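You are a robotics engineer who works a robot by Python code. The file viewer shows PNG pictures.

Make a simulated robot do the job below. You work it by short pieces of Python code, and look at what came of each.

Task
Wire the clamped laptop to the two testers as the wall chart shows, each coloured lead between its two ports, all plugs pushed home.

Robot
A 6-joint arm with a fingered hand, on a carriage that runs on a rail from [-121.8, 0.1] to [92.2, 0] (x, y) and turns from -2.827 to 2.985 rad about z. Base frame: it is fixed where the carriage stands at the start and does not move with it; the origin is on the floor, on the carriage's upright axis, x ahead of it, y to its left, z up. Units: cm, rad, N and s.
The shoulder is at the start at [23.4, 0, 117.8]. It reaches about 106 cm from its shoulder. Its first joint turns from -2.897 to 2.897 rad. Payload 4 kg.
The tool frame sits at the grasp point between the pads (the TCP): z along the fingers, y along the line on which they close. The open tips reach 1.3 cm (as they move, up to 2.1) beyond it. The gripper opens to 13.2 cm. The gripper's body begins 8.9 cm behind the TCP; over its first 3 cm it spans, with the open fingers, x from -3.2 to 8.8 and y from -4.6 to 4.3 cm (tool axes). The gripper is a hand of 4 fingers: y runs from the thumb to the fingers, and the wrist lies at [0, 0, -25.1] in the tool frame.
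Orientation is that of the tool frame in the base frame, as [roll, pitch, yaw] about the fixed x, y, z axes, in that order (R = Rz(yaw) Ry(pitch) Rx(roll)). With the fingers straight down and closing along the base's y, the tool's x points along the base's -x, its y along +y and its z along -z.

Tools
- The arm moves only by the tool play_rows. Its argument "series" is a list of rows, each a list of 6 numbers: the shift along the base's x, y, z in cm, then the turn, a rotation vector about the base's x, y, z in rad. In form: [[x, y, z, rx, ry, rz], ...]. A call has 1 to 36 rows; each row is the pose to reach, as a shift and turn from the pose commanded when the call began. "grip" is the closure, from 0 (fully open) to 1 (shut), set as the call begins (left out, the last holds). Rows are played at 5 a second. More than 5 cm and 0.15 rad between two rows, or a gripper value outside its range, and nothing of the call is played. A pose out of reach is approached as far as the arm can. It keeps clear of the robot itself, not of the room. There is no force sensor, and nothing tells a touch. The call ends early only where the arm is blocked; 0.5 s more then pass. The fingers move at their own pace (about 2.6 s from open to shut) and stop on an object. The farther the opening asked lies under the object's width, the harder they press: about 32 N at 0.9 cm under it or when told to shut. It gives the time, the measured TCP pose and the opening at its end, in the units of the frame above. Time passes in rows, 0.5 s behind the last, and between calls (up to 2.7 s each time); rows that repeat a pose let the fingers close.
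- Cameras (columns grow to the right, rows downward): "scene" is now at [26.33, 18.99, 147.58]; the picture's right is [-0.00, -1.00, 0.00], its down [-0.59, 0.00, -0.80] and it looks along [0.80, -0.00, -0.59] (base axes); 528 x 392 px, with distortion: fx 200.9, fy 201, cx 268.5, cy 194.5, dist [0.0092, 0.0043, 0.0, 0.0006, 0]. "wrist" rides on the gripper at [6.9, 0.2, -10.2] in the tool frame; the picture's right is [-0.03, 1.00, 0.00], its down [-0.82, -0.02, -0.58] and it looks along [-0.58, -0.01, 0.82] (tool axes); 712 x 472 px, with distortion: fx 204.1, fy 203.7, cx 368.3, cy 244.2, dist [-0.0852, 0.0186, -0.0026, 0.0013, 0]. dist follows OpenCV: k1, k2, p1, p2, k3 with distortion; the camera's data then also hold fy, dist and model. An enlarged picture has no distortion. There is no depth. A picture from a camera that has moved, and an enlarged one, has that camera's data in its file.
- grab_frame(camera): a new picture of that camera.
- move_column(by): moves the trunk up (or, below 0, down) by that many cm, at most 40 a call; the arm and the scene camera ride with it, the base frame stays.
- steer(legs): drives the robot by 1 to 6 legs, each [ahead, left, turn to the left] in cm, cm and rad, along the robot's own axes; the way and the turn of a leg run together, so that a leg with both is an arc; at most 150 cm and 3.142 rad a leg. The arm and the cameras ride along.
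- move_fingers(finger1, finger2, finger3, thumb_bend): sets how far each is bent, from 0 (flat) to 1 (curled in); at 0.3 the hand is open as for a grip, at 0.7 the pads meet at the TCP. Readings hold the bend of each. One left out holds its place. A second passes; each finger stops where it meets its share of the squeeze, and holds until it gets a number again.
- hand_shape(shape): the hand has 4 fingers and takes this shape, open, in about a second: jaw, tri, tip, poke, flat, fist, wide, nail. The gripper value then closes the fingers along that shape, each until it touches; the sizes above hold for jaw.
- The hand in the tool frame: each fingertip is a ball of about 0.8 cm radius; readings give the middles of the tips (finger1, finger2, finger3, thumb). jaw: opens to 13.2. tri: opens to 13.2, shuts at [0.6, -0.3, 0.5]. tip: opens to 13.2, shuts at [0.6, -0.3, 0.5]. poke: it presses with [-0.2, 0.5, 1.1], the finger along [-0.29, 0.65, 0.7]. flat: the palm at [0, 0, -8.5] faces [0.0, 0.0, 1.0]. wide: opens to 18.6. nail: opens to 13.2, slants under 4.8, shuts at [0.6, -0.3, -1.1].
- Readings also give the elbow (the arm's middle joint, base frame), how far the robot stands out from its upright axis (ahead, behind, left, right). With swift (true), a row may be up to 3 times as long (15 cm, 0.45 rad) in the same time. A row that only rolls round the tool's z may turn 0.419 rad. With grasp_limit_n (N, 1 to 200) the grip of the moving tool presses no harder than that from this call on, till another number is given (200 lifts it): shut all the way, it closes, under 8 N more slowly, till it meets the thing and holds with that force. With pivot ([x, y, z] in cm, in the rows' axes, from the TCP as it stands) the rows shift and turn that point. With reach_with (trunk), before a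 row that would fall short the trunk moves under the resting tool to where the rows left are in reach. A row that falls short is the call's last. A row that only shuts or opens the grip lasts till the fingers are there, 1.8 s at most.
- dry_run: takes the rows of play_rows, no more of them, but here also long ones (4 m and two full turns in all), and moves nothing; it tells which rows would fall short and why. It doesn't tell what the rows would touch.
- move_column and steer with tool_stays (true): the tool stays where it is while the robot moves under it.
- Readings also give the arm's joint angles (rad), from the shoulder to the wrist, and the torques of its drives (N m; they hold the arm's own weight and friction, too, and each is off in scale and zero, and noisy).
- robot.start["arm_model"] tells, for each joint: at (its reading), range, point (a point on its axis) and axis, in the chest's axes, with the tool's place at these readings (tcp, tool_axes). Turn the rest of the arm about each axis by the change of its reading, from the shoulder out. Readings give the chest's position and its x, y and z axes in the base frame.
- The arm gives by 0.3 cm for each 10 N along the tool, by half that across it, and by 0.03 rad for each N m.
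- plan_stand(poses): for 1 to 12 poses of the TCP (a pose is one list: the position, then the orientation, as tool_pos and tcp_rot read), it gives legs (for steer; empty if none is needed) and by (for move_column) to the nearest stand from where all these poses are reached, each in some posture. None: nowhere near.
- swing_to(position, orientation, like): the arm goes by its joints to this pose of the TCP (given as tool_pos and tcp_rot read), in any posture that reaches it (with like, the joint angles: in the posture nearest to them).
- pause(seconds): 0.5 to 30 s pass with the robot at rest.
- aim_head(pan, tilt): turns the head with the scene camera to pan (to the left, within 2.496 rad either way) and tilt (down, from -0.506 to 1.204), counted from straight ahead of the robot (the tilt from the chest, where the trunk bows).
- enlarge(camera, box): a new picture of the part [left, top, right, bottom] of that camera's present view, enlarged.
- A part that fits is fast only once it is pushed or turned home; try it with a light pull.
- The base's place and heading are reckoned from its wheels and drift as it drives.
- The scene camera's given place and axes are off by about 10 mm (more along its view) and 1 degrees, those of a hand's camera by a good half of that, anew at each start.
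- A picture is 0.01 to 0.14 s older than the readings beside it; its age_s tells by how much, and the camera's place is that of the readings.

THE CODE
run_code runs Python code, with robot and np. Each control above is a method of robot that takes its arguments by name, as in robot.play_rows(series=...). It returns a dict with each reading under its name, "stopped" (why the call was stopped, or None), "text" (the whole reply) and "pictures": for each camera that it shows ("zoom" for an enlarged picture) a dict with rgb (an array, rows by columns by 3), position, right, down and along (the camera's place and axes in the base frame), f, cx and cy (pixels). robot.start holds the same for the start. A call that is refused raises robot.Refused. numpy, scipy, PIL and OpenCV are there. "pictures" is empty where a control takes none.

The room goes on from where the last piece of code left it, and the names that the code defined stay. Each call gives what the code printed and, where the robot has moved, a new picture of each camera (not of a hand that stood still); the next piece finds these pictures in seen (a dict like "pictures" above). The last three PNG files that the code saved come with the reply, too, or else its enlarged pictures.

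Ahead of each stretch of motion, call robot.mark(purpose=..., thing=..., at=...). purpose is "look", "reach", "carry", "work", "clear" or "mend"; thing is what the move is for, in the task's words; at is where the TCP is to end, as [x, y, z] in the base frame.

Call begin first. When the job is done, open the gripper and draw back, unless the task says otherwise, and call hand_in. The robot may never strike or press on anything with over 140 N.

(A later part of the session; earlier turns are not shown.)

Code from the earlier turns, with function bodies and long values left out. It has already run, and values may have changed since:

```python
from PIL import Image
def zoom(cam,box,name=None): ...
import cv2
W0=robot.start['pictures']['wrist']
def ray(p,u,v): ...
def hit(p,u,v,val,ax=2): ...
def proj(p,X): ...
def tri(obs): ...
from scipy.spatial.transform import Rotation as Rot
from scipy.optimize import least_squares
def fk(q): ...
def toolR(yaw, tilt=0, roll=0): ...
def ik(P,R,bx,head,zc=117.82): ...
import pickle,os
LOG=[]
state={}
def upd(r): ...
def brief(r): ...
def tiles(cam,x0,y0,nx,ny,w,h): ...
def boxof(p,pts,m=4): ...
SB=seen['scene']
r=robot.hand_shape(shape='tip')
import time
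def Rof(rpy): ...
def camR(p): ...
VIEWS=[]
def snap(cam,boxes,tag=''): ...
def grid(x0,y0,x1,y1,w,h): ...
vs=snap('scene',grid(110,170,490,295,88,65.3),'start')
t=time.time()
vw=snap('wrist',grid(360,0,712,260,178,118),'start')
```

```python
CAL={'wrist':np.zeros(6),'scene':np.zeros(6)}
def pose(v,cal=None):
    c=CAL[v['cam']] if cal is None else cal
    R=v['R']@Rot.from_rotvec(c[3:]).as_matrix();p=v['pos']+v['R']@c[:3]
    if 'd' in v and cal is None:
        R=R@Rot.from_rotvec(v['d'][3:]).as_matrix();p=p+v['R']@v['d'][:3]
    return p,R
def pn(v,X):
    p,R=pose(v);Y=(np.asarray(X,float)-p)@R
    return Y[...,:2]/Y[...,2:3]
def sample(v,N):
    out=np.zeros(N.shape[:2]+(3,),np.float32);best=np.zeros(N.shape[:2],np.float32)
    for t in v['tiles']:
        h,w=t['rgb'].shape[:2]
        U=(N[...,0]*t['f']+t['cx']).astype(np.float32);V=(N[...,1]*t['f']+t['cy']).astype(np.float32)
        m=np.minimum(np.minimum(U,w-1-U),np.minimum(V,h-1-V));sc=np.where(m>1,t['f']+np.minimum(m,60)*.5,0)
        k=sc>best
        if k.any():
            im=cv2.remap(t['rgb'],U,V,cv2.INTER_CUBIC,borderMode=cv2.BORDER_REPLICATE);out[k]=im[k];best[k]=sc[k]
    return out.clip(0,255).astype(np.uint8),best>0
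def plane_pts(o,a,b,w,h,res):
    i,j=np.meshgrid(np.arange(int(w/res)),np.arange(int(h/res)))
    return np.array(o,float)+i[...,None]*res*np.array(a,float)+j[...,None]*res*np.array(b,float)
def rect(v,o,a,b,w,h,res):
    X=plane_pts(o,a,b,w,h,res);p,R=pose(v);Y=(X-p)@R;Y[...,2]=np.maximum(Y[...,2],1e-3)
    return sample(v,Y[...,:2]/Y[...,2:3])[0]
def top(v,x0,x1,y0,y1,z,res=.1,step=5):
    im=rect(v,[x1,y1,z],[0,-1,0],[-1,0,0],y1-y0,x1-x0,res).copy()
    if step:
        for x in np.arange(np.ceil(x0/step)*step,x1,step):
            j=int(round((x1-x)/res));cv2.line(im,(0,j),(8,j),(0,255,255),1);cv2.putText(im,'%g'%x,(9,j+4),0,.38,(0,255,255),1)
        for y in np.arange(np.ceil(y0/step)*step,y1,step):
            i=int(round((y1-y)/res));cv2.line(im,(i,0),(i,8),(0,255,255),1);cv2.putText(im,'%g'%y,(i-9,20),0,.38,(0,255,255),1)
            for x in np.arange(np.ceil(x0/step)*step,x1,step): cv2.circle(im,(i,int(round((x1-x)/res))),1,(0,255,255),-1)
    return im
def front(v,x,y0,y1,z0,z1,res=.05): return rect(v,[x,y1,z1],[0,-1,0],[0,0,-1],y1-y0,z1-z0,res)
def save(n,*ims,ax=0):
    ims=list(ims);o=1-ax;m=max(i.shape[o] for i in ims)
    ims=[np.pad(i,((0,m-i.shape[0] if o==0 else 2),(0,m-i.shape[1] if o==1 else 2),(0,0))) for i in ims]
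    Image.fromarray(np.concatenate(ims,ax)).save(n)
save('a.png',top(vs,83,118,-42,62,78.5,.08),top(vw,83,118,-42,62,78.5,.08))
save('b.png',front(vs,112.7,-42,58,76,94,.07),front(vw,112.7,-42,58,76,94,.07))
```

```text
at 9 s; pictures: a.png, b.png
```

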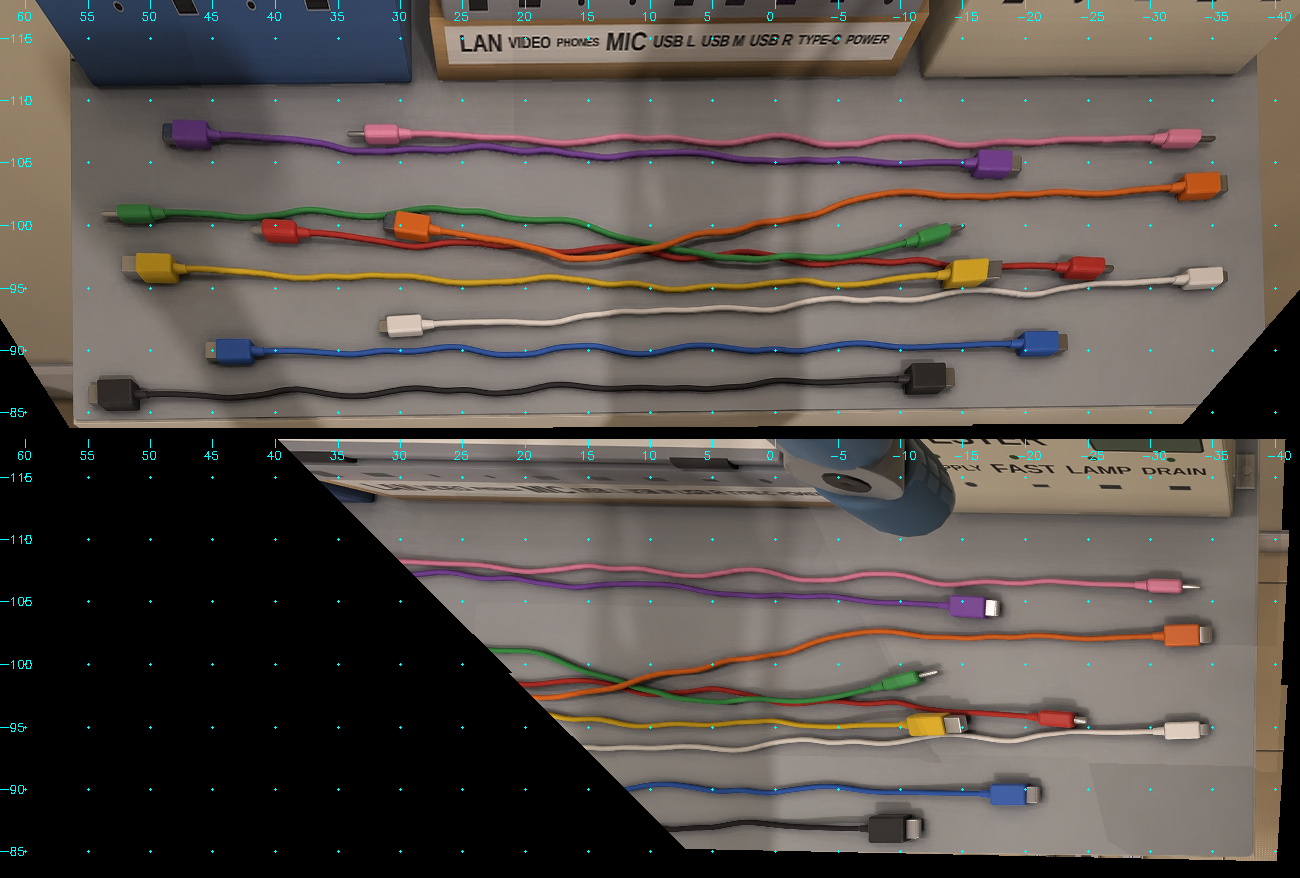

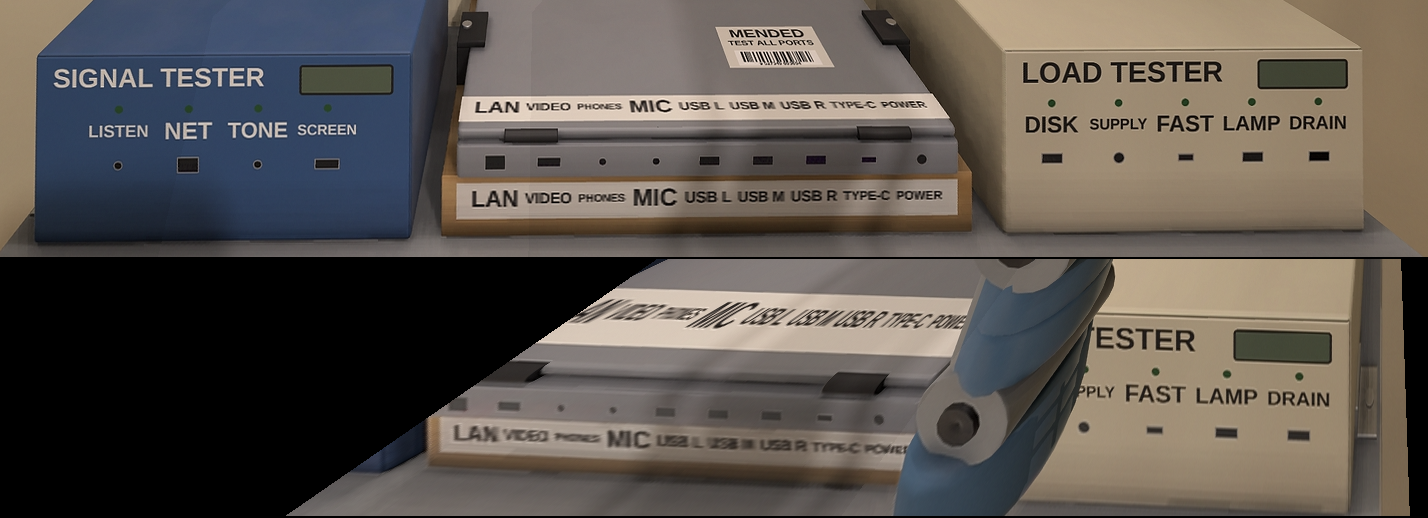

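```python
CMD={'p':np.array(state['tool_pos']),'R':Rof(state['tcp_rot'])}
def rows_through(wps,step=3.0,rstep=.12,p0=None,R0=None,ease=True):
    p0=CMD['p'] if p0 is None else p0;R0=CMD['R'] if R0 is None else R0
    P=[p0]+[np.array(w[0],float) for w in wps];RV=[np.zeros(3)]
    Rs=[R0]+[w[1] for w in wps]
    # dense polyline
    pts=[];cost=[0]
    dp=[p0];dR=[R0]
    for i in range(len(wps)):
        rv=Rot.from_matrix(Rs[i+1]@Rs[i].T).as_rotvec()
        st=wps[i][2] if len(wps[i])>2 else step
        c=max(np.linalg.norm(P[i+1]-P[i])/st,np.linalg.norm(rv)/rstep,1e-6)
        n=max(1,int(np.ceil(c-1e-6)))
        for k in range(1,n+1):
            pts.append((P[i]+(P[i+1]-P[i])*k/n,Rot.from_rotvec(rv*k/n).as_matrix()@Rs[i]))
    return [list(map(float,np.r_[p-p0,Rot.from_matrix(R@R0.T).as_rotvec()])) for p,R in pts],pts[-1]
def go(wps,grip=None,lim=None,step=3.0,rstep=.12,hold=0,quiet=False):
    rows,(pe,Re)=rows_through(wps,step,rstep);rows+= [rows[-1]]*hold
    kw={}
    if grip is not None: kw['grip']=float(grip)
    if lim is not None: kw['grasp_limit_n']=lim
    r=robot.play_rows(series=rows,**kw);upd(r)
    CMD['p'],CMD['R']=pe,Re
    e=np.array(r['tool_pos'])-pe;er=Rot.from_matrix(Rof(r['tcp_rot'])@Re.T).as_rotvec()
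    if not quiet: print('t',r['time'],'n',len(rows),'stop',r['stopped'],'pos',r['tool_pos'],'err',e.round(2),er.round(4),'w',r['width'],'bend',r['bend'],'chest',r['chest position'])
    LOG.append({k:v for k,v in r.items() if k!='pictures'});state['pics']=r['pictures']
    return r
robot.mark(purpose='reach',thing='pink lead, right plug',at=[106.5,-29.5,79.5])
r=go([([103.5,-30,97],toolR(-.35))],grip=.7)
print(r['text'])
hh=zoom('scene',[400,110,528,205],'a.png')
```

```text
t 10.3 n 5 stop None pos [103.4, -29.95, 97.11] err [-0.1   0.05  0.11] [-0.0053  0.0019  0.0054] w 6.59 bend [0.53, 0.53, 0.53, 0.46] chest [56.78, 0.13, 95.92]
time: 10.3
tool_pos: [103.4, -29.95, 97.11]
tcp_rot: [-3.136, 0.0, 2.797]
width: 6.59
shape: tip
bend: [0.53, 0.53, 0.53, 0.46]
fingertips: [[1.79, 3.59, 0.55], [-1.81, 3.62, 0.58], [-1.75, -3.63, 0.61], [1.79, -4.36, 0.65]]
joint angles: [0.574, 0.382, 0.0, 1.606, -0.005, 1.152, -1.792]
joint torques: [-0.3, -19.56, 0.23, -7.99, -0.02, 0.0, -0.13]
elbow: [72.91, -10.56, 133.8]
joints allow a turn about the tool's z of: [4.712, -1.222]
trunk travel left (down, up): [-27.4, 35.4]
robot x, y, heading: [25.4, -0.03, 0.002]
stands out: [90.1, 170.1, 24.8, 37.6]
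chest position: [56.78, 0.13, 95.92]
chest axes: [[1.0, 0.0042, 0.0], [-0.0042, 1.0, 0.0], [0.0, 0.0, 1.0]]
head pan, tilt: [-0.002, 0.635]
at 10 s; pictures: scene, wrist, a.png
```

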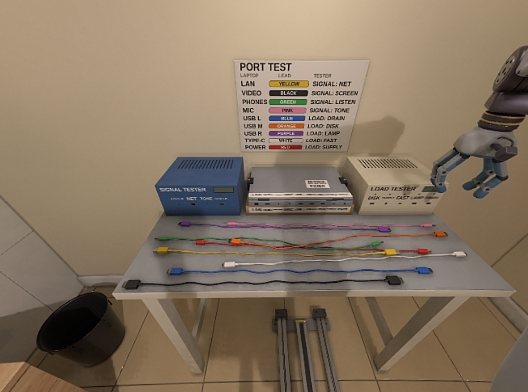

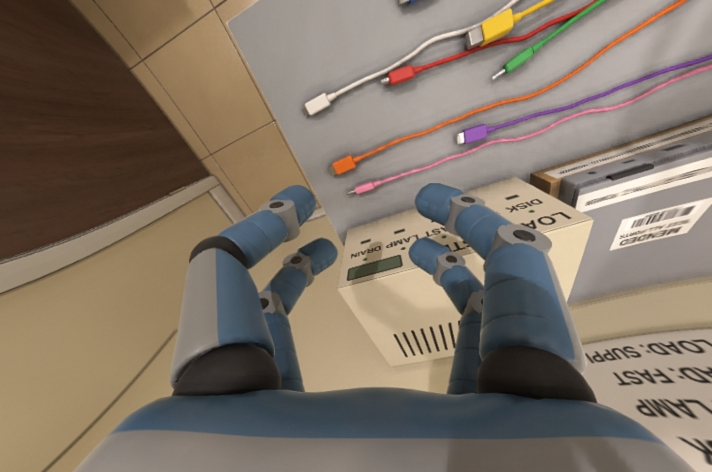

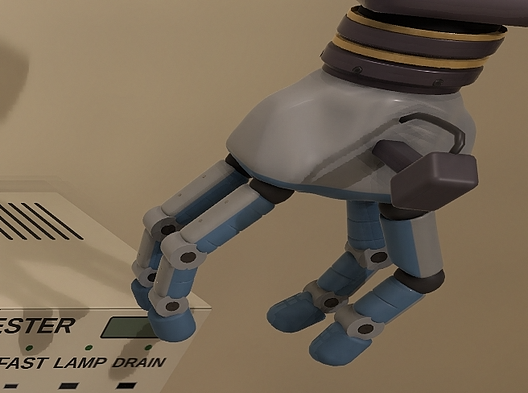

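```python
g=robot.grab_frame(camera='wrist');print(g['text']);print(g.keys())
print(open('now.json').read()[:1500] if os.path.exists('now.json') else '')
hh=zoom('wrist',[170,150,580,420],'a.png')
```

```text
taken
dict_keys(['stopped', 'text', 'taken', 'pictures'])
{"scene": "pics/057_scene", "wrist": "pics/057_wrist"}
at 11 s; pictures: a.png
```

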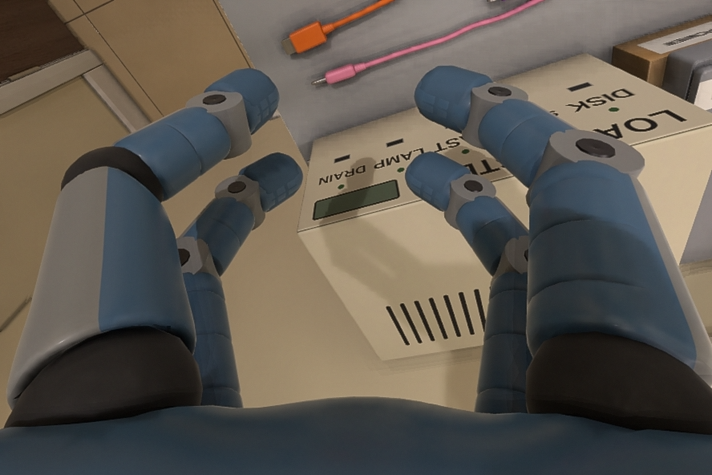

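```python
NOMp=vw['tR'].T@(vw['pos']-vw['tp']);NOMR=vw['tR'].T@vw['R']
def toolpose(v):
    R=v['R']@NOMR.T;return v['pos']-R@NOMp,R
def tool_hit(p,u,v,val,ax=0):
    q=dict(p);q['position']=NOMp;q['right'],q['down'],q['along']=NOMR.T
    return hit(q,u,v,val,ax)
for n,(u,v,x) in dict(pip1=(596,149,2.85),dip1=(500,91,2.75),tip1=(443,92,1.8),dipT=(212,99,2.75),tipT=(250,92,1.8),dip2=(477,186,-.85),pip2=(527,256,-.75),tip2=(425,175,-1.8),tip3=(282,175,-1.8),dip3=(236,187,-.85)).items():
    print(n,tool_hit(hh,u,v,x).round(2))
for n,(u,v,x) in dict(pip1=(548,241,2.85),dip1=(518,205,2.75),tip1=(505,203,1.8),dipT=(226,205,2.75)).items():
    print('open',n,tool_hit(W0,u,v,x).round(2))
v1=snap('wrist',grid(290,20,712,300,178,118),'wp1')
print(toolpose(v1)[0],state['tool_pos'])
save('a.png',top(v1,90,118,-42,10,78.5,.06))
save('b.png',front(v1,112.3,-42,10,76,94,.05))
```

```text
pip1 [ 2.85  5.85 -4.03]
dip1 [ 2.75  5.11 -0.33]
tip1 [1.8  3.94 1.92]
dipT [ 2.75 -4.37 -0.46]
tipT [ 1.8  -4.    2.37]
dip2 [-0.85  4.95 -0.85]
pip2 [-0.75  5.27 -4.19]
tip2 [-1.8   3.48  1.12]
tip3 [-1.8  -2.99  1.32]
dip3 [-0.85 -4.33 -0.65]
open pip1 [ 2.85  6.64 -4.41]
open dip1 [ 2.75  7.57 -1.08]
open tip1 [1.8  8.56 1.28]
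open dipT [ 2.75 -7.75 -0.26]
[103.64397714 -30.01984231  97.24938696] [103.4, -29.95, 97.11]
at 11 s; pictures: a.png, b.png
```

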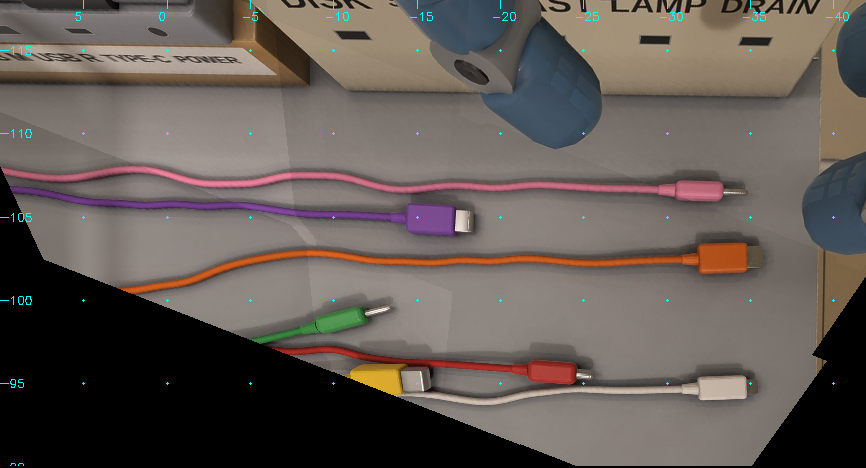

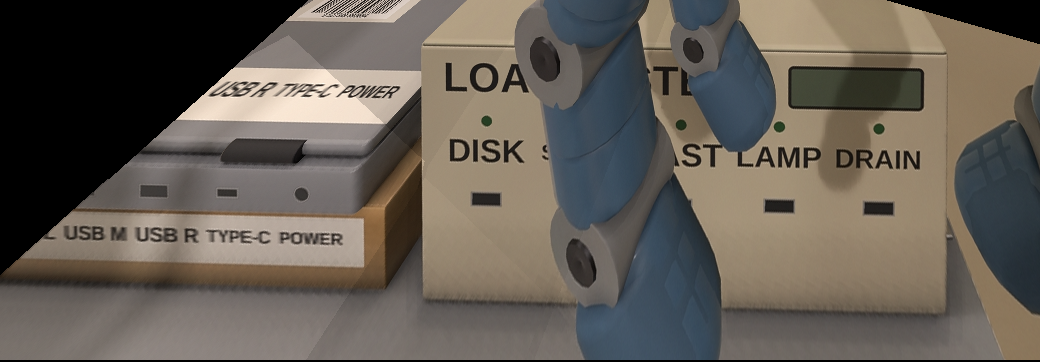

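```python
r=robot.move_fingers(finger1=.6,finger2=.625,finger3=.625,thumb_bend=.6);brief(r);print(r['fingertips'])
hh=zoom('wrist',[220,150,520,350],'a.png')
h2=zoom('scene',[420,125,520,200],'b.png')
h3=zoom('wrist',[315,130,433,208],'c.png')
```

```text
t 11.6 stop None pos [103.39, -29.94, 97.09] rot [-3.139, 0.0, 2.799] w 3.43 bend [0.6, 0.62, 0.62, 0.61] chest [56.78, 0.13, 95.92]
[[1.89, 2.5, 0.57], [-1.78, 2.11, 0.6], [-1.8, -2.12, 0.62], [1.79, -2.52, 0.62]]
at 12 s; pictures: scene, wrist, a.png, b.png, c.png
```

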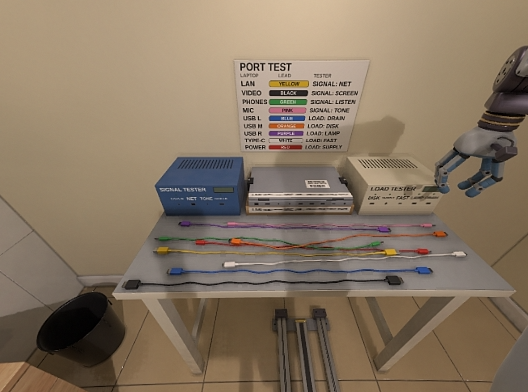

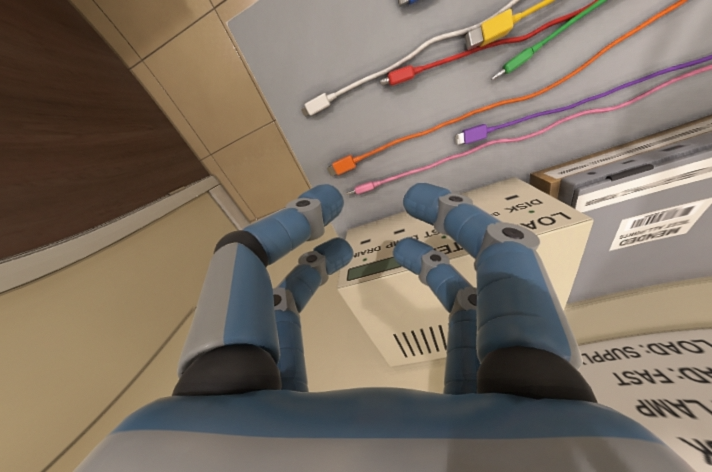

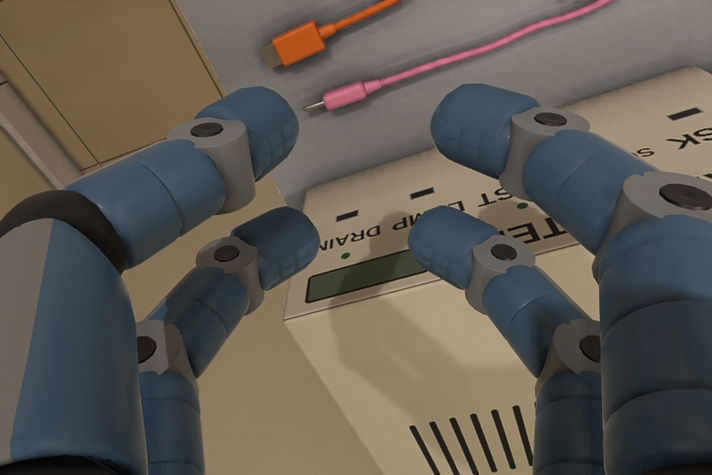

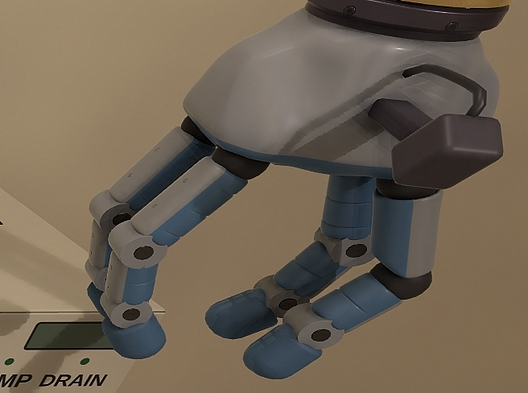

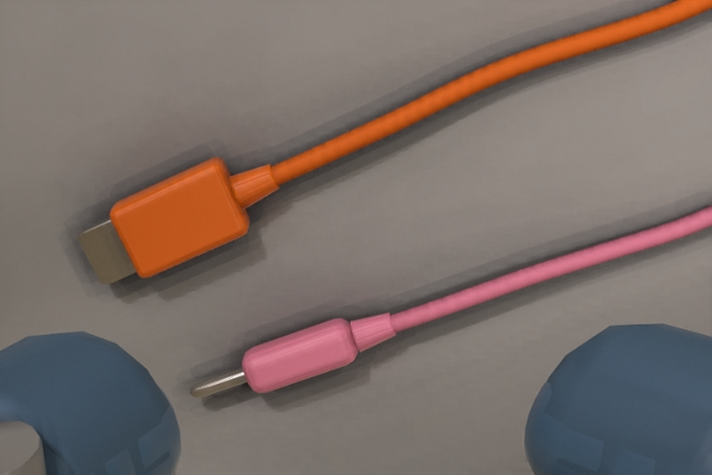

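```python
r=go([([104.6,-29.8,88.5],toolR(-1.5708))])
v2=snap('wrist',grid(190,100,712,400,178,118),'wp2')
print(toolpose(v2)[0],Rot.from_matrix(toolpose(v2)[1]).as_euler('xyz'),r['tcp_rot'])
save('a.png',top(v2,90,118,-42,-10,78.5,.04))
save('b.png',front(v2,112.3,-42,-5,76,94,.04))
```

```text
t 14.2 n 11 stop None pos [104.54, -29.83, 88.41] err [-0.06 -0.03 -0.09] [-0.      0.0036  0.0022] w 3.43 bend [0.6, 0.62, 0.62, 0.61] chest [56.78, 0.13, 95.92]
[104.62349475 -29.84938519  88.50817874] [-3.13804523  0.0039098   1.57092765] [-3.138, 0.0, 1.573]
at 14 s; pictures: scene, wrist, a.png, b.png
```

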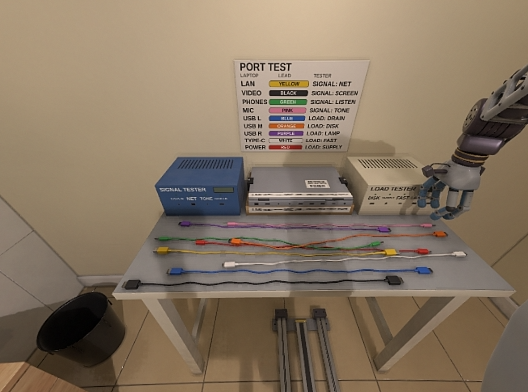

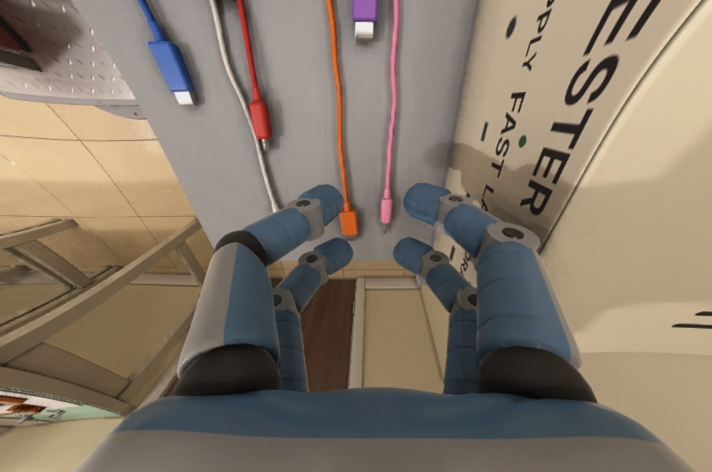

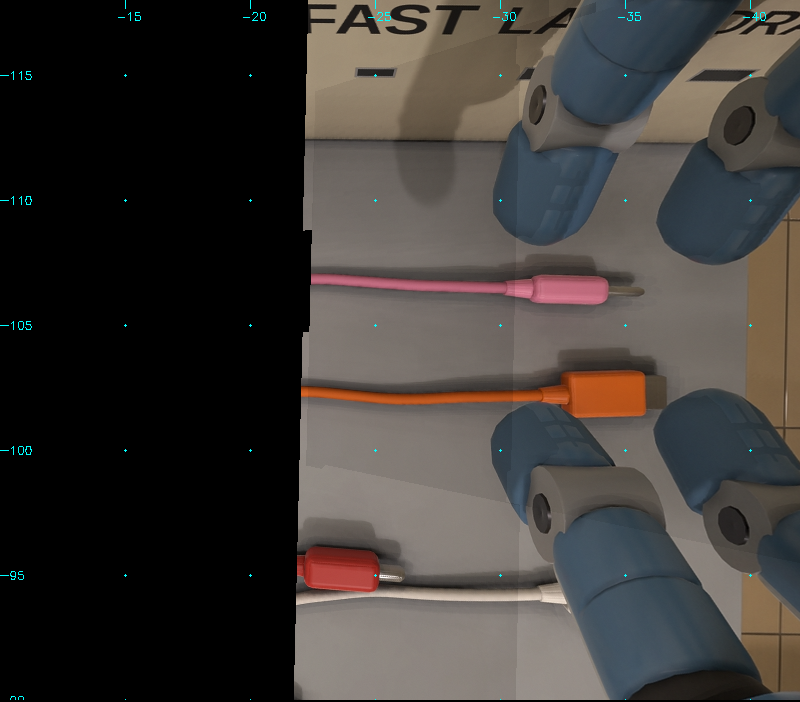

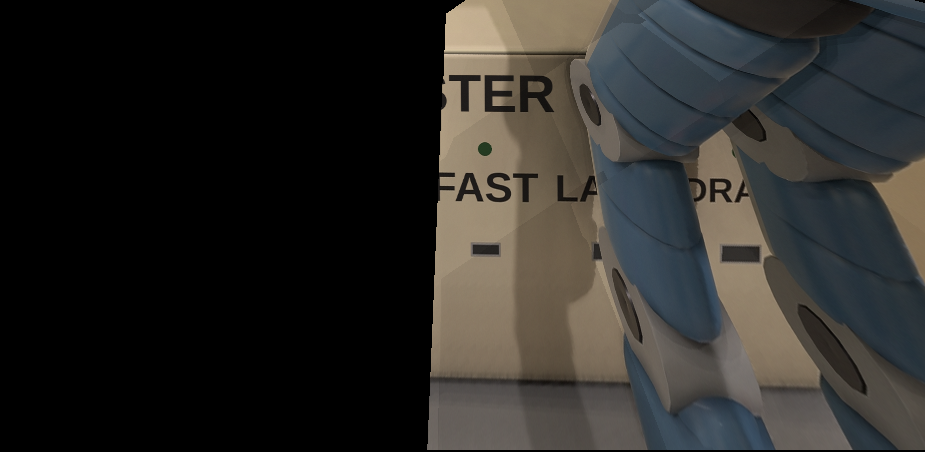

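```python
for b in grid(130,0,712,118,178,118): v2['tiles'].append(zoom('wrist',b))
pw=r['pictures']['wrist'];print(pw['position'],pw['along'],'|',seen['wrist']['position'],seen['wrist']['along'],'|',v2['tiles'][0]['position'],v2['tiles'][0]['along'],v2['tiles'][-1]['position'])
print(Rof(r['tcp_rot']).T@(pw['position']-np.array(r['tool_pos'])))
print(Rof(robot.start['tcp_rot']).T@(W0['position']-np.array(robot.start['tool_pos'])))
print(fk(r['joint angles'])[0]+np.array(r['chest position']))
save('a.png',top(vw,88,114,-40,-10,78.6,.05),top(v1,88,114,-40,-10,78.6,.05),ax=1)
save('b.png',top(v2,88,114,-40,-10,78.6,.05),top(vs,88,114,-40,-10,78.6,.05),ax=1)
save('c.png',*[front(v,112.3,-40,-5,77,92,.05) for v in (vs,vw,v1,v2)])
```

```text
Traceback (most recent call last):
  File "code19", line 3, in <module>
    pw=r['pictures']['wrist'];print(pw['position'],pw['along'],'|',seen['wrist']['position'],seen['wrist']['along'],'|',v2['tiles'][0]['position'],v2['tiles'][0]['along'],v2['tiles'][-1]['position'])
       ~~~~~~~~~~~~~^^^^^^^^^
KeyError: 'wrist'
at 14 s; pictures: 093_zoom.png, 094_zoom.png, 095_zoom.png
```

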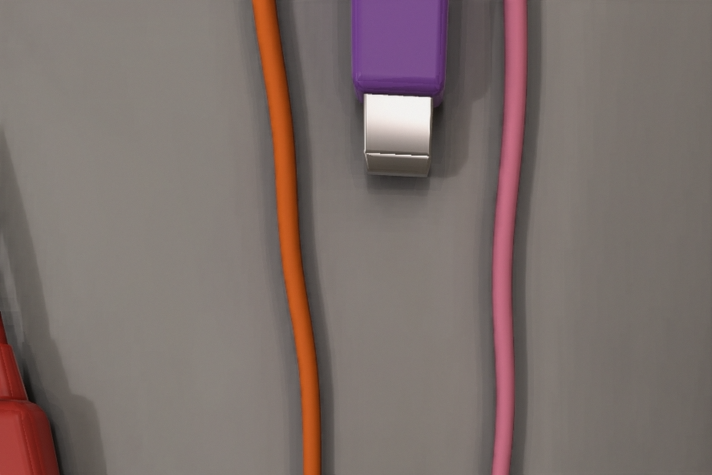

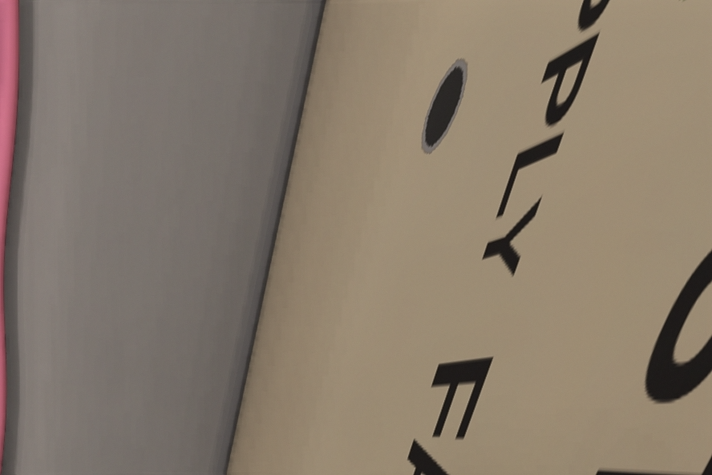

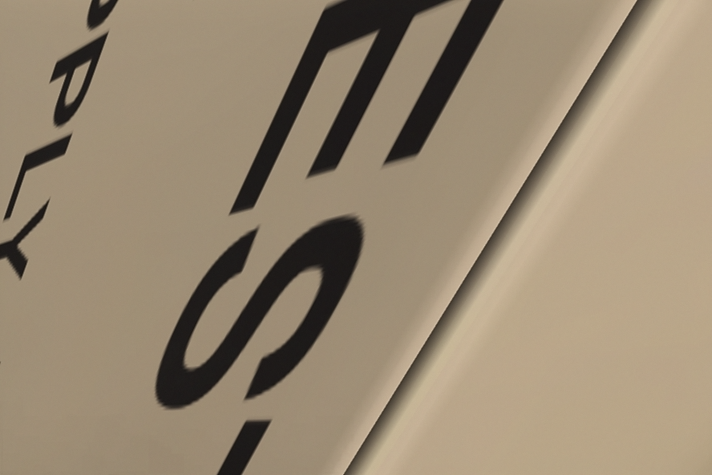

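```python
print(r['pictures'].keys(),seen['wrist']['position'],seen['wrist']['along'],'|',v2['tiles'][0]['position'],v2['tiles'][0]['along'],v2['tiles'][-1]['position'])
print(Rof(r['tcp_rot']).T@(seen['wrist']['position']-np.array(r['tool_pos'])))
print(Rof(robot.start['tcp_rot']).T@(W0['position']-np.array(robot.start['tool_pos'])))
print(fk(r['joint angles'])[0]+np.array(r['chest position']))
save('a.png',top(vw,88,114,-40,-10,78.6,.05),top(v1,88,114,-40,-10,78.6,.05),ax=1)
save('b.png',top(v2,88,114,-40,-10,78.6,.05),top(vs,88,114,-40,-10,78.6,.05),ax=1)
save('c.png',*[front(v,112.3,-40,-5,77,92,.05) for v in (vs,vw,v1,v2)])
```

```text
dict_keys([]) [104.84 -22.83  98.71] [-0.0181 -0.5791 -0.815 ] | [104.84 -22.83  98.71] [-0.0181 -0.5791 -0.815 ] [104.84 -22.83  98.71]
[  6.9993219    0.27841868 -10.30106674]
[  6.97964526   0.28018583 -10.19682048]
[104.50137819 -29.9631474   88.43612541]
at 14 s; pictures: a.png, b.png, c.png
```

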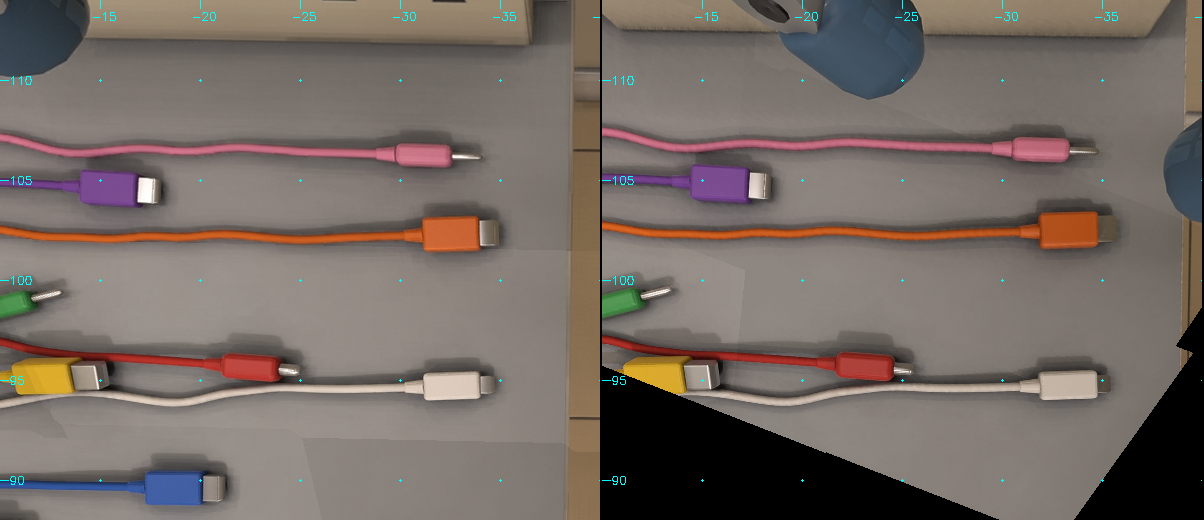

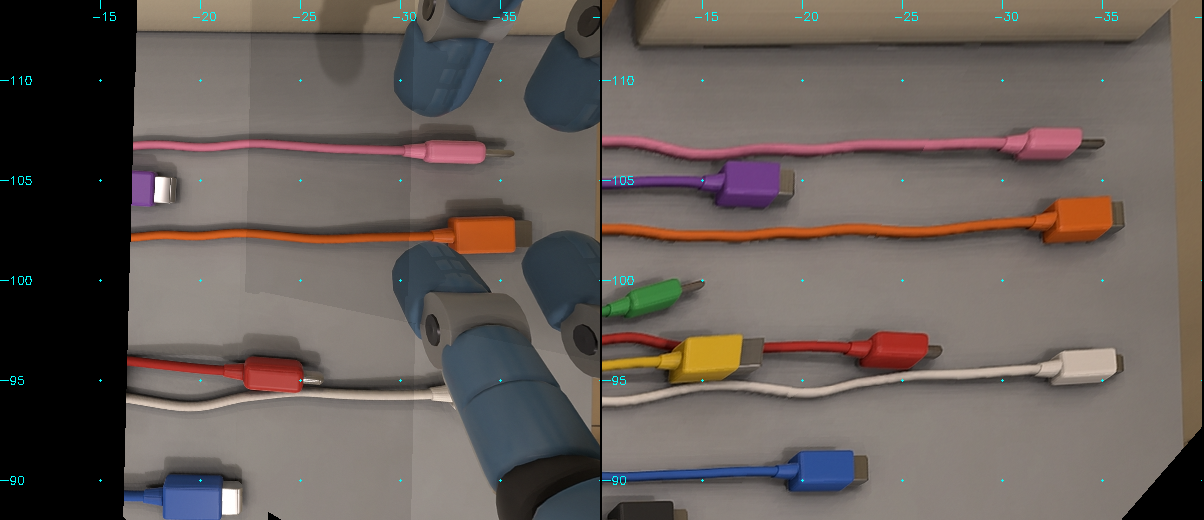

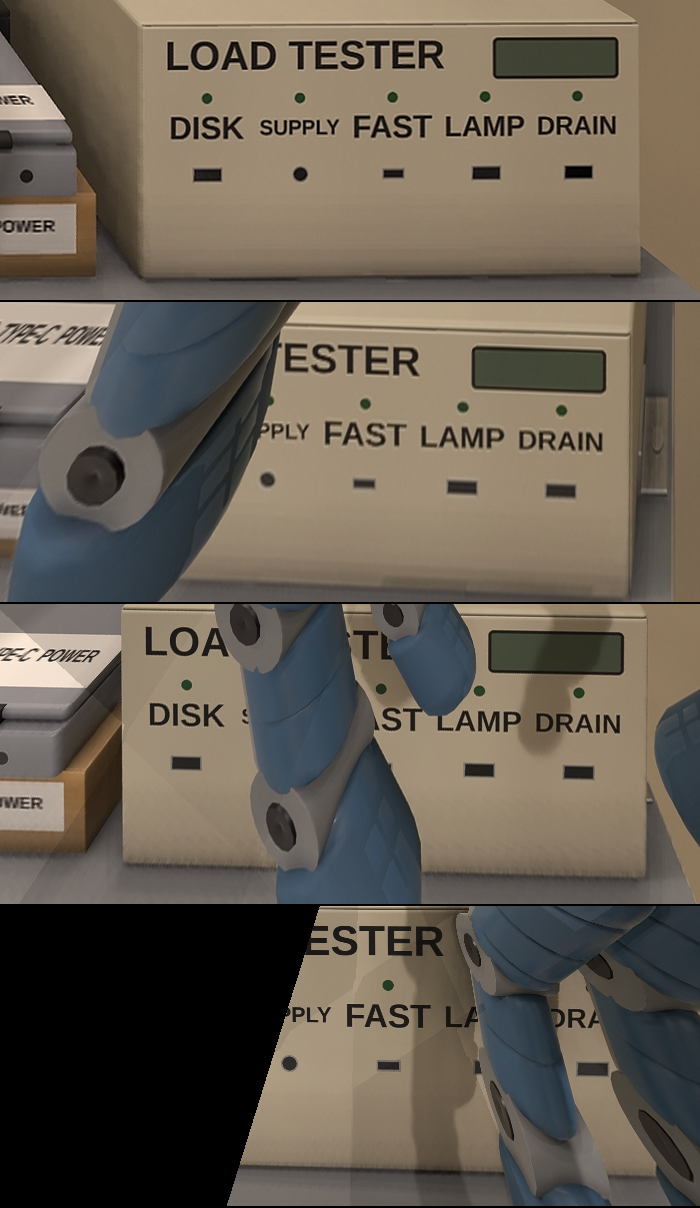

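```python
def gray(im): return cv2.cvtColor(im,cv2.COLOR_RGB2GRAY).astype(np.float32)
def patch(v,X,hw,hh,res,a=(0,-1,0),b=(0,0,-1)):
    a=np.array(a,float);b=np.array(b,float)
    nx=int(round(hw/res));ny=int(round(hh/res))
    i,j=np.meshgrid(np.arange(-nx,nx+1),np.arange(-ny,ny+1))
    P=np.array(X,float)+i[...,None]*res*a+j[...,None]*res*b
    p,R=pose(v);Y=(P-p)@R
    if Y[...,2].min()<.5: return None,None
    return sample(v,Y[...,:2]/Y[...,2:3])
def backp(v,n,val,ax):
    p,R=pose(v);d=R@np.r_[n,1];return p+d*(val-p[ax])/d[ax]
LM={}
def addlm(name,v,X,hw,hh,grp,a=(0,-1,0),b=(0,0,-1)):
    LM[name]=dict(X=np.array(X,float),ref=v['id'],hw=hw,hh=hh,grp=grp,a=a,b=b,obs={v['id']:pn(v,X)})
def match(name,v,sr=.6,res=.025,thr=.8):
    L=LM[name];rv=VIEWS[L['ref']];ax=int(np.argmax(np.abs(np.cross(L['a'],L['b']))))
    X0=backp(rv,L['obs'][rv['id']],L['X'][ax],ax)
    T,m=patch(rv,X0,L['hw'],L['hh'],res,L['a'],L['b'])
    I,mi=patch(v,L['X'],L['hw']+sr,L['hh']+sr,res,L['a'],L['b'])
    if I is None or not mi.any(): return None,0
    def prep(x):
        g=np.log(gray(x)+15);return cv2.GaussianBlur(g,(0,0),1.2)
    c=cv2.matchTemplate(prep(I),prep(T),cv2.TM_CCOEFF_NORMED)
    j,i=np.unravel_index(np.argmax(c),c.shape);s=c[j,i]
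    if s<thr or i in(0,c.shape[1]-1) or j in(0,c.shape[0]-1): return None,s
    if not mi[j:j+T.shape[0],i:i+T.shape[1]].all(): return None,s
    di=.5*(c[j,i-1]-c[j,i+1])/(c[j,i-1]-2*s+c[j,i+1]);dj=.5*(c[j-1,i]-c[j+1,i])/(c[j-1,i]-2*s+c[j+1,i])
    X=L['X']+np.array(L['a'])*(i+di-(c.shape[1]-1)/2)*res+np.array(L['b'])*(j+dj-(c.shape[0]-1)/2)*res
    return pn(v,X),s
def manual(name,obs,grp=None):
    LM[name]=dict(X=np.mean([X for v,X in obs],0),ref=None,grp=grp,obs={v['id']:pn(v,X) for v,X in obs},man=True)
T_=lambda i,j:np.array([114-j*.05,-10-i*.05,78.6]);F_=lambda i,j:np.array([112.3,-5-i*.05,92-j*.05])
V4=[vw,v1,v2,vs]
for n,l in dict(pt=[(481,157),(496,151),(514,154),(502,143)],rt=[(299,371),(309,370),(322,381),(340,351)],gt=[(61,293),(69,290),None,(102,284)],pb=[(377,154),(391,149),(404,151),(400,143)],ob=[(405,235),(419,232),(433,236),(433,222)],wb=[(405,387),(420,386),(433,394),(438,370)],rb=[(205,364),(216,363),(226,372),(245,348)]).items():
    manual('m_'+n,[(v,T_(*q)) for v,q in zip(V4,l) if q],'cable')
for n,l in dict(sup=[(267,480-302),None,(289,1063-906),(300,174)],fast=[(364,484-302),None,(388,1065-906),(393,173)],lamp=[(462,487-302),(479,770-604),None,(486,173)],drain=[(561,491-302),(578,772-604),(592,1069-906),(578,172)],led=[(365,404-302),(381,689-604),(388,985-906),(392,97)],led5=[(561,410-302),(579,693-604),None,(577,96)],disk=[None,(186,763-604),None,(207,175)]).items():
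    manual('m_'+n,[(v,F_(*q)) for v,q in zip(V4,l) if q],'load')
def BA(sp=.06,sr=.002,verbose=True,fixcal=False):
    names=[n for n,L in LM.items() if len(L['obs'])>=2 or L['grp'] in('load','sig','lap')]
    vid=sorted({i for n in names for i in LM[n]['obs']})
    grps=['load','sig','lap']
    x0=np.r_[CAL['wrist'],CAL['scene'],np.concatenate([VIEWS[i].get('d',np.zeros(6)) for i in vid]),np.concatenate([LM[n]['X'] for n in names]),np.concatenate([PL[g] for g in grps])]
    nv=len(vid);nn=len(names);ix={i:k for k,i in enumerate(vid)}
    ov=[];ol=[];on=[];ow=[]
    for k,n in enumerate(names):
        for i,o in LM[n]['obs'].items():
            ov.append(ix[i]);ol.append(k);on.append(o)
            dist=np.linalg.norm(LM[n]['X']-VIEWS[i]['pos'])
            ow.append(1/np.hypot((.06 if LM[n].get('man') else .008)/dist,.0003))
    ov=np.array(ov);ol=np.array(ol);on=np.array(on);ow=np.array(ow)
    R0=np.array([VIEWS[i]['R'] for i in vid]);P0=np.array([VIEWS[i]['pos'] for i in vid]);ci=np.array([0 if VIEWS[i]['cam']=='wrist' else 1 for i in vid])
    gi=[(k,grps.index(LM[n]['grp'])) for k,n in enumerate(names) if LM[n]['grp'] in grps];gk=np.array([g[0] for g in gi]);gg=np.array([g[1] for g in gi])
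    def f(x,parts=False):
        C=x[:12].reshape(2,6);D=x[12:12+6*nv].reshape(nv,6);X=x[12+6*nv:12+6*nv+3*nn].reshape(nn,3);pl=x[-6:].reshape(3,2)
        R=R0@Rot.from_rotvec(C[ci,3:]).as_matrix()@Rot.from_rotvec(D[:,3:]).as_matrix();P=P0+np.einsum('nij,nj->ni',R0,C[ci,:3]+D[:,:3])
        Y=np.einsum('ni,nij->nj',X[ol]-P[ov],R[ov]);e=(Y[:,:2]/Y[:,2:]-on)*ow[:,None]
        en=np.linalg.norm(e,axis=1,keepdims=True)+1e-9;e2=e*np.sqrt(np.log1p((en/2.5)**2))*2.5/en
        if parts: return e
        ex=[(X[gk,0]-pl[gg,0]-pl[gg,1]*(X[gk,1]-np.array([-24,42,8])[gg]))/.012,(pl[:,0]-112.3)/3,pl[:,1]/.03]
        for row in ROWS:
            ks=[names.index(n) for n in row if n in names]
            if len(ks)>1: ex.append((X[ks,2]-X[ks,2].mean())/(.06 if row[0].startswith('m_') else .015))
        return np.r_[e2.ravel(),(C[0]/[.5,.5,.5,.01,.01,.01]),(C[1]/[1,1,1.5,.017,.017,.017]),(D/[sp,sp,sp,sr,sr,sr]).ravel(),np.concatenate(ex),EXTRA(C)]
    s=least_squares(f,x0,x_scale=np.r_[[1,1,1,.02,.02,.02]*(2+nv),np.ones(3*nn),[1,.02]*3],max_nfev=40);x=s.x
    CAL['wrist']=x[:6].copy();CAL['scene']=x[6:12].copy()
    for k,i in enumerate(vid): VIEWS[i]['d']=x[12+6*k:18+6*k].copy()
    for k,n in enumerate(names): LM[n]['X']=x[12+6*nv+3*k:15+6*nv+3*k].copy()
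    for k,g in enumerate(grps): PL[g]=x[len(x)-6+2*k:len(x)-4+2*k].copy()
    e=np.linalg.norm(f(x,True),axis=1)
    if verbose:
        cov=np.linalg.pinv(s.jac.T@s.jac);sd=np.sqrt(np.diag(cov))
        print('cost',round(s.cost,1),'obs',len(e),'rms',np.sqrt((e**2).mean()).round(2),'med',np.median(e).round(2))
        print('wrist',CAL['wrist'].round(4),sd[:6].round(4));print('  cam in tool',(NOMp+NOMR@CAL['wrist'][:3]).round(2));print('scene',CAL['scene'].round(4),sd[6:12].round(4));print(PL)
        for i in vid[-12:]: print(i,VIEWS[i]['tag'],VIEWS[i]['d'].round(4),int((ov==ix[i]).sum()))
        print('bad',[(names[ol[k]],vid[ov[k]],round(e[k],1)) for k in np.where(e>4)[0]])
    return [(names[ol[k]],vid[ov[k]],e[k]) for k in range(len(e))]
PL={g:np.array([112.3,0]) for g in ['load','sig','lap']};EXTRA=lambda C:np.zeros(0)
ROWS=[['m_sup','m_fast','m_lamp','m_drain','m_disk'],['m_pb','m_ob','m_wb','m_rb']]
BA()
for n,L in LM.items(): print(n,L['X'].round(2))
save('a.png',front(vs,PL['load'][0],-40,58,76,92,.07))
```

```text
cost 15.3 obs 49 rms 0.74 med 0.47
wrist [-0.0755  0.2581  0.1621 -0.001  -0.004  -0.0124] [0.1423 0.2886 0.3846 0.0047 0.0051 0.0061]
  cam in tool [  6.68   0.1  -10.25]
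scene [-0.1417 -0.2279  0.9908  0.014   0.0204  0.0043] [0.4879 0.5213 0.5382 0.0057 0.0066 0.0057]
{'load': array([1.11449454e+02, 1.10305981e-04]), 'sig': array([112.3,   0. ]), 'lap': array([112.3,   0. ])}
0 start [-0.0005 -0.0008  0.0016  0.0002  0.0003  0.0001] 14
1 start [ 0.0088  0.0203 -0.0176 -0.0007  0.0003 -0.0005] 13
2 wp1 [-0.009  -0.0257  0.0291  0.0004  0.     -0.0007] 12
3 wp2 [-0.0009  0.0091 -0.0091  0.0002 -0.0005  0.0007] 10
bad []
m_pt [105.99 -34.65  80.7 ]
m_rt [ 95.76 -26.15  80.88]
m_gt [ 99.37 -14.95  80.63]
m_pb [106.08 -29.74  80.64]
m_ob [102.22 -31.13  80.66]
m_wb [ 95.04 -31.21  80.63]
m_rb [ 96.07 -21.78  80.69]
m_sup [111.45 -19.98  85.28]
m_fast [111.45 -24.55  85.27]
m_lamp [111.45 -29.15  85.26]
m_drain [111.45 -33.74  85.26]
m_led [111.45 -24.53  88.95]
m_led5 [111.45 -33.72  88.94]
m_disk [111.45 -15.4   85.27]
at 14 s; pictures: a.png
```

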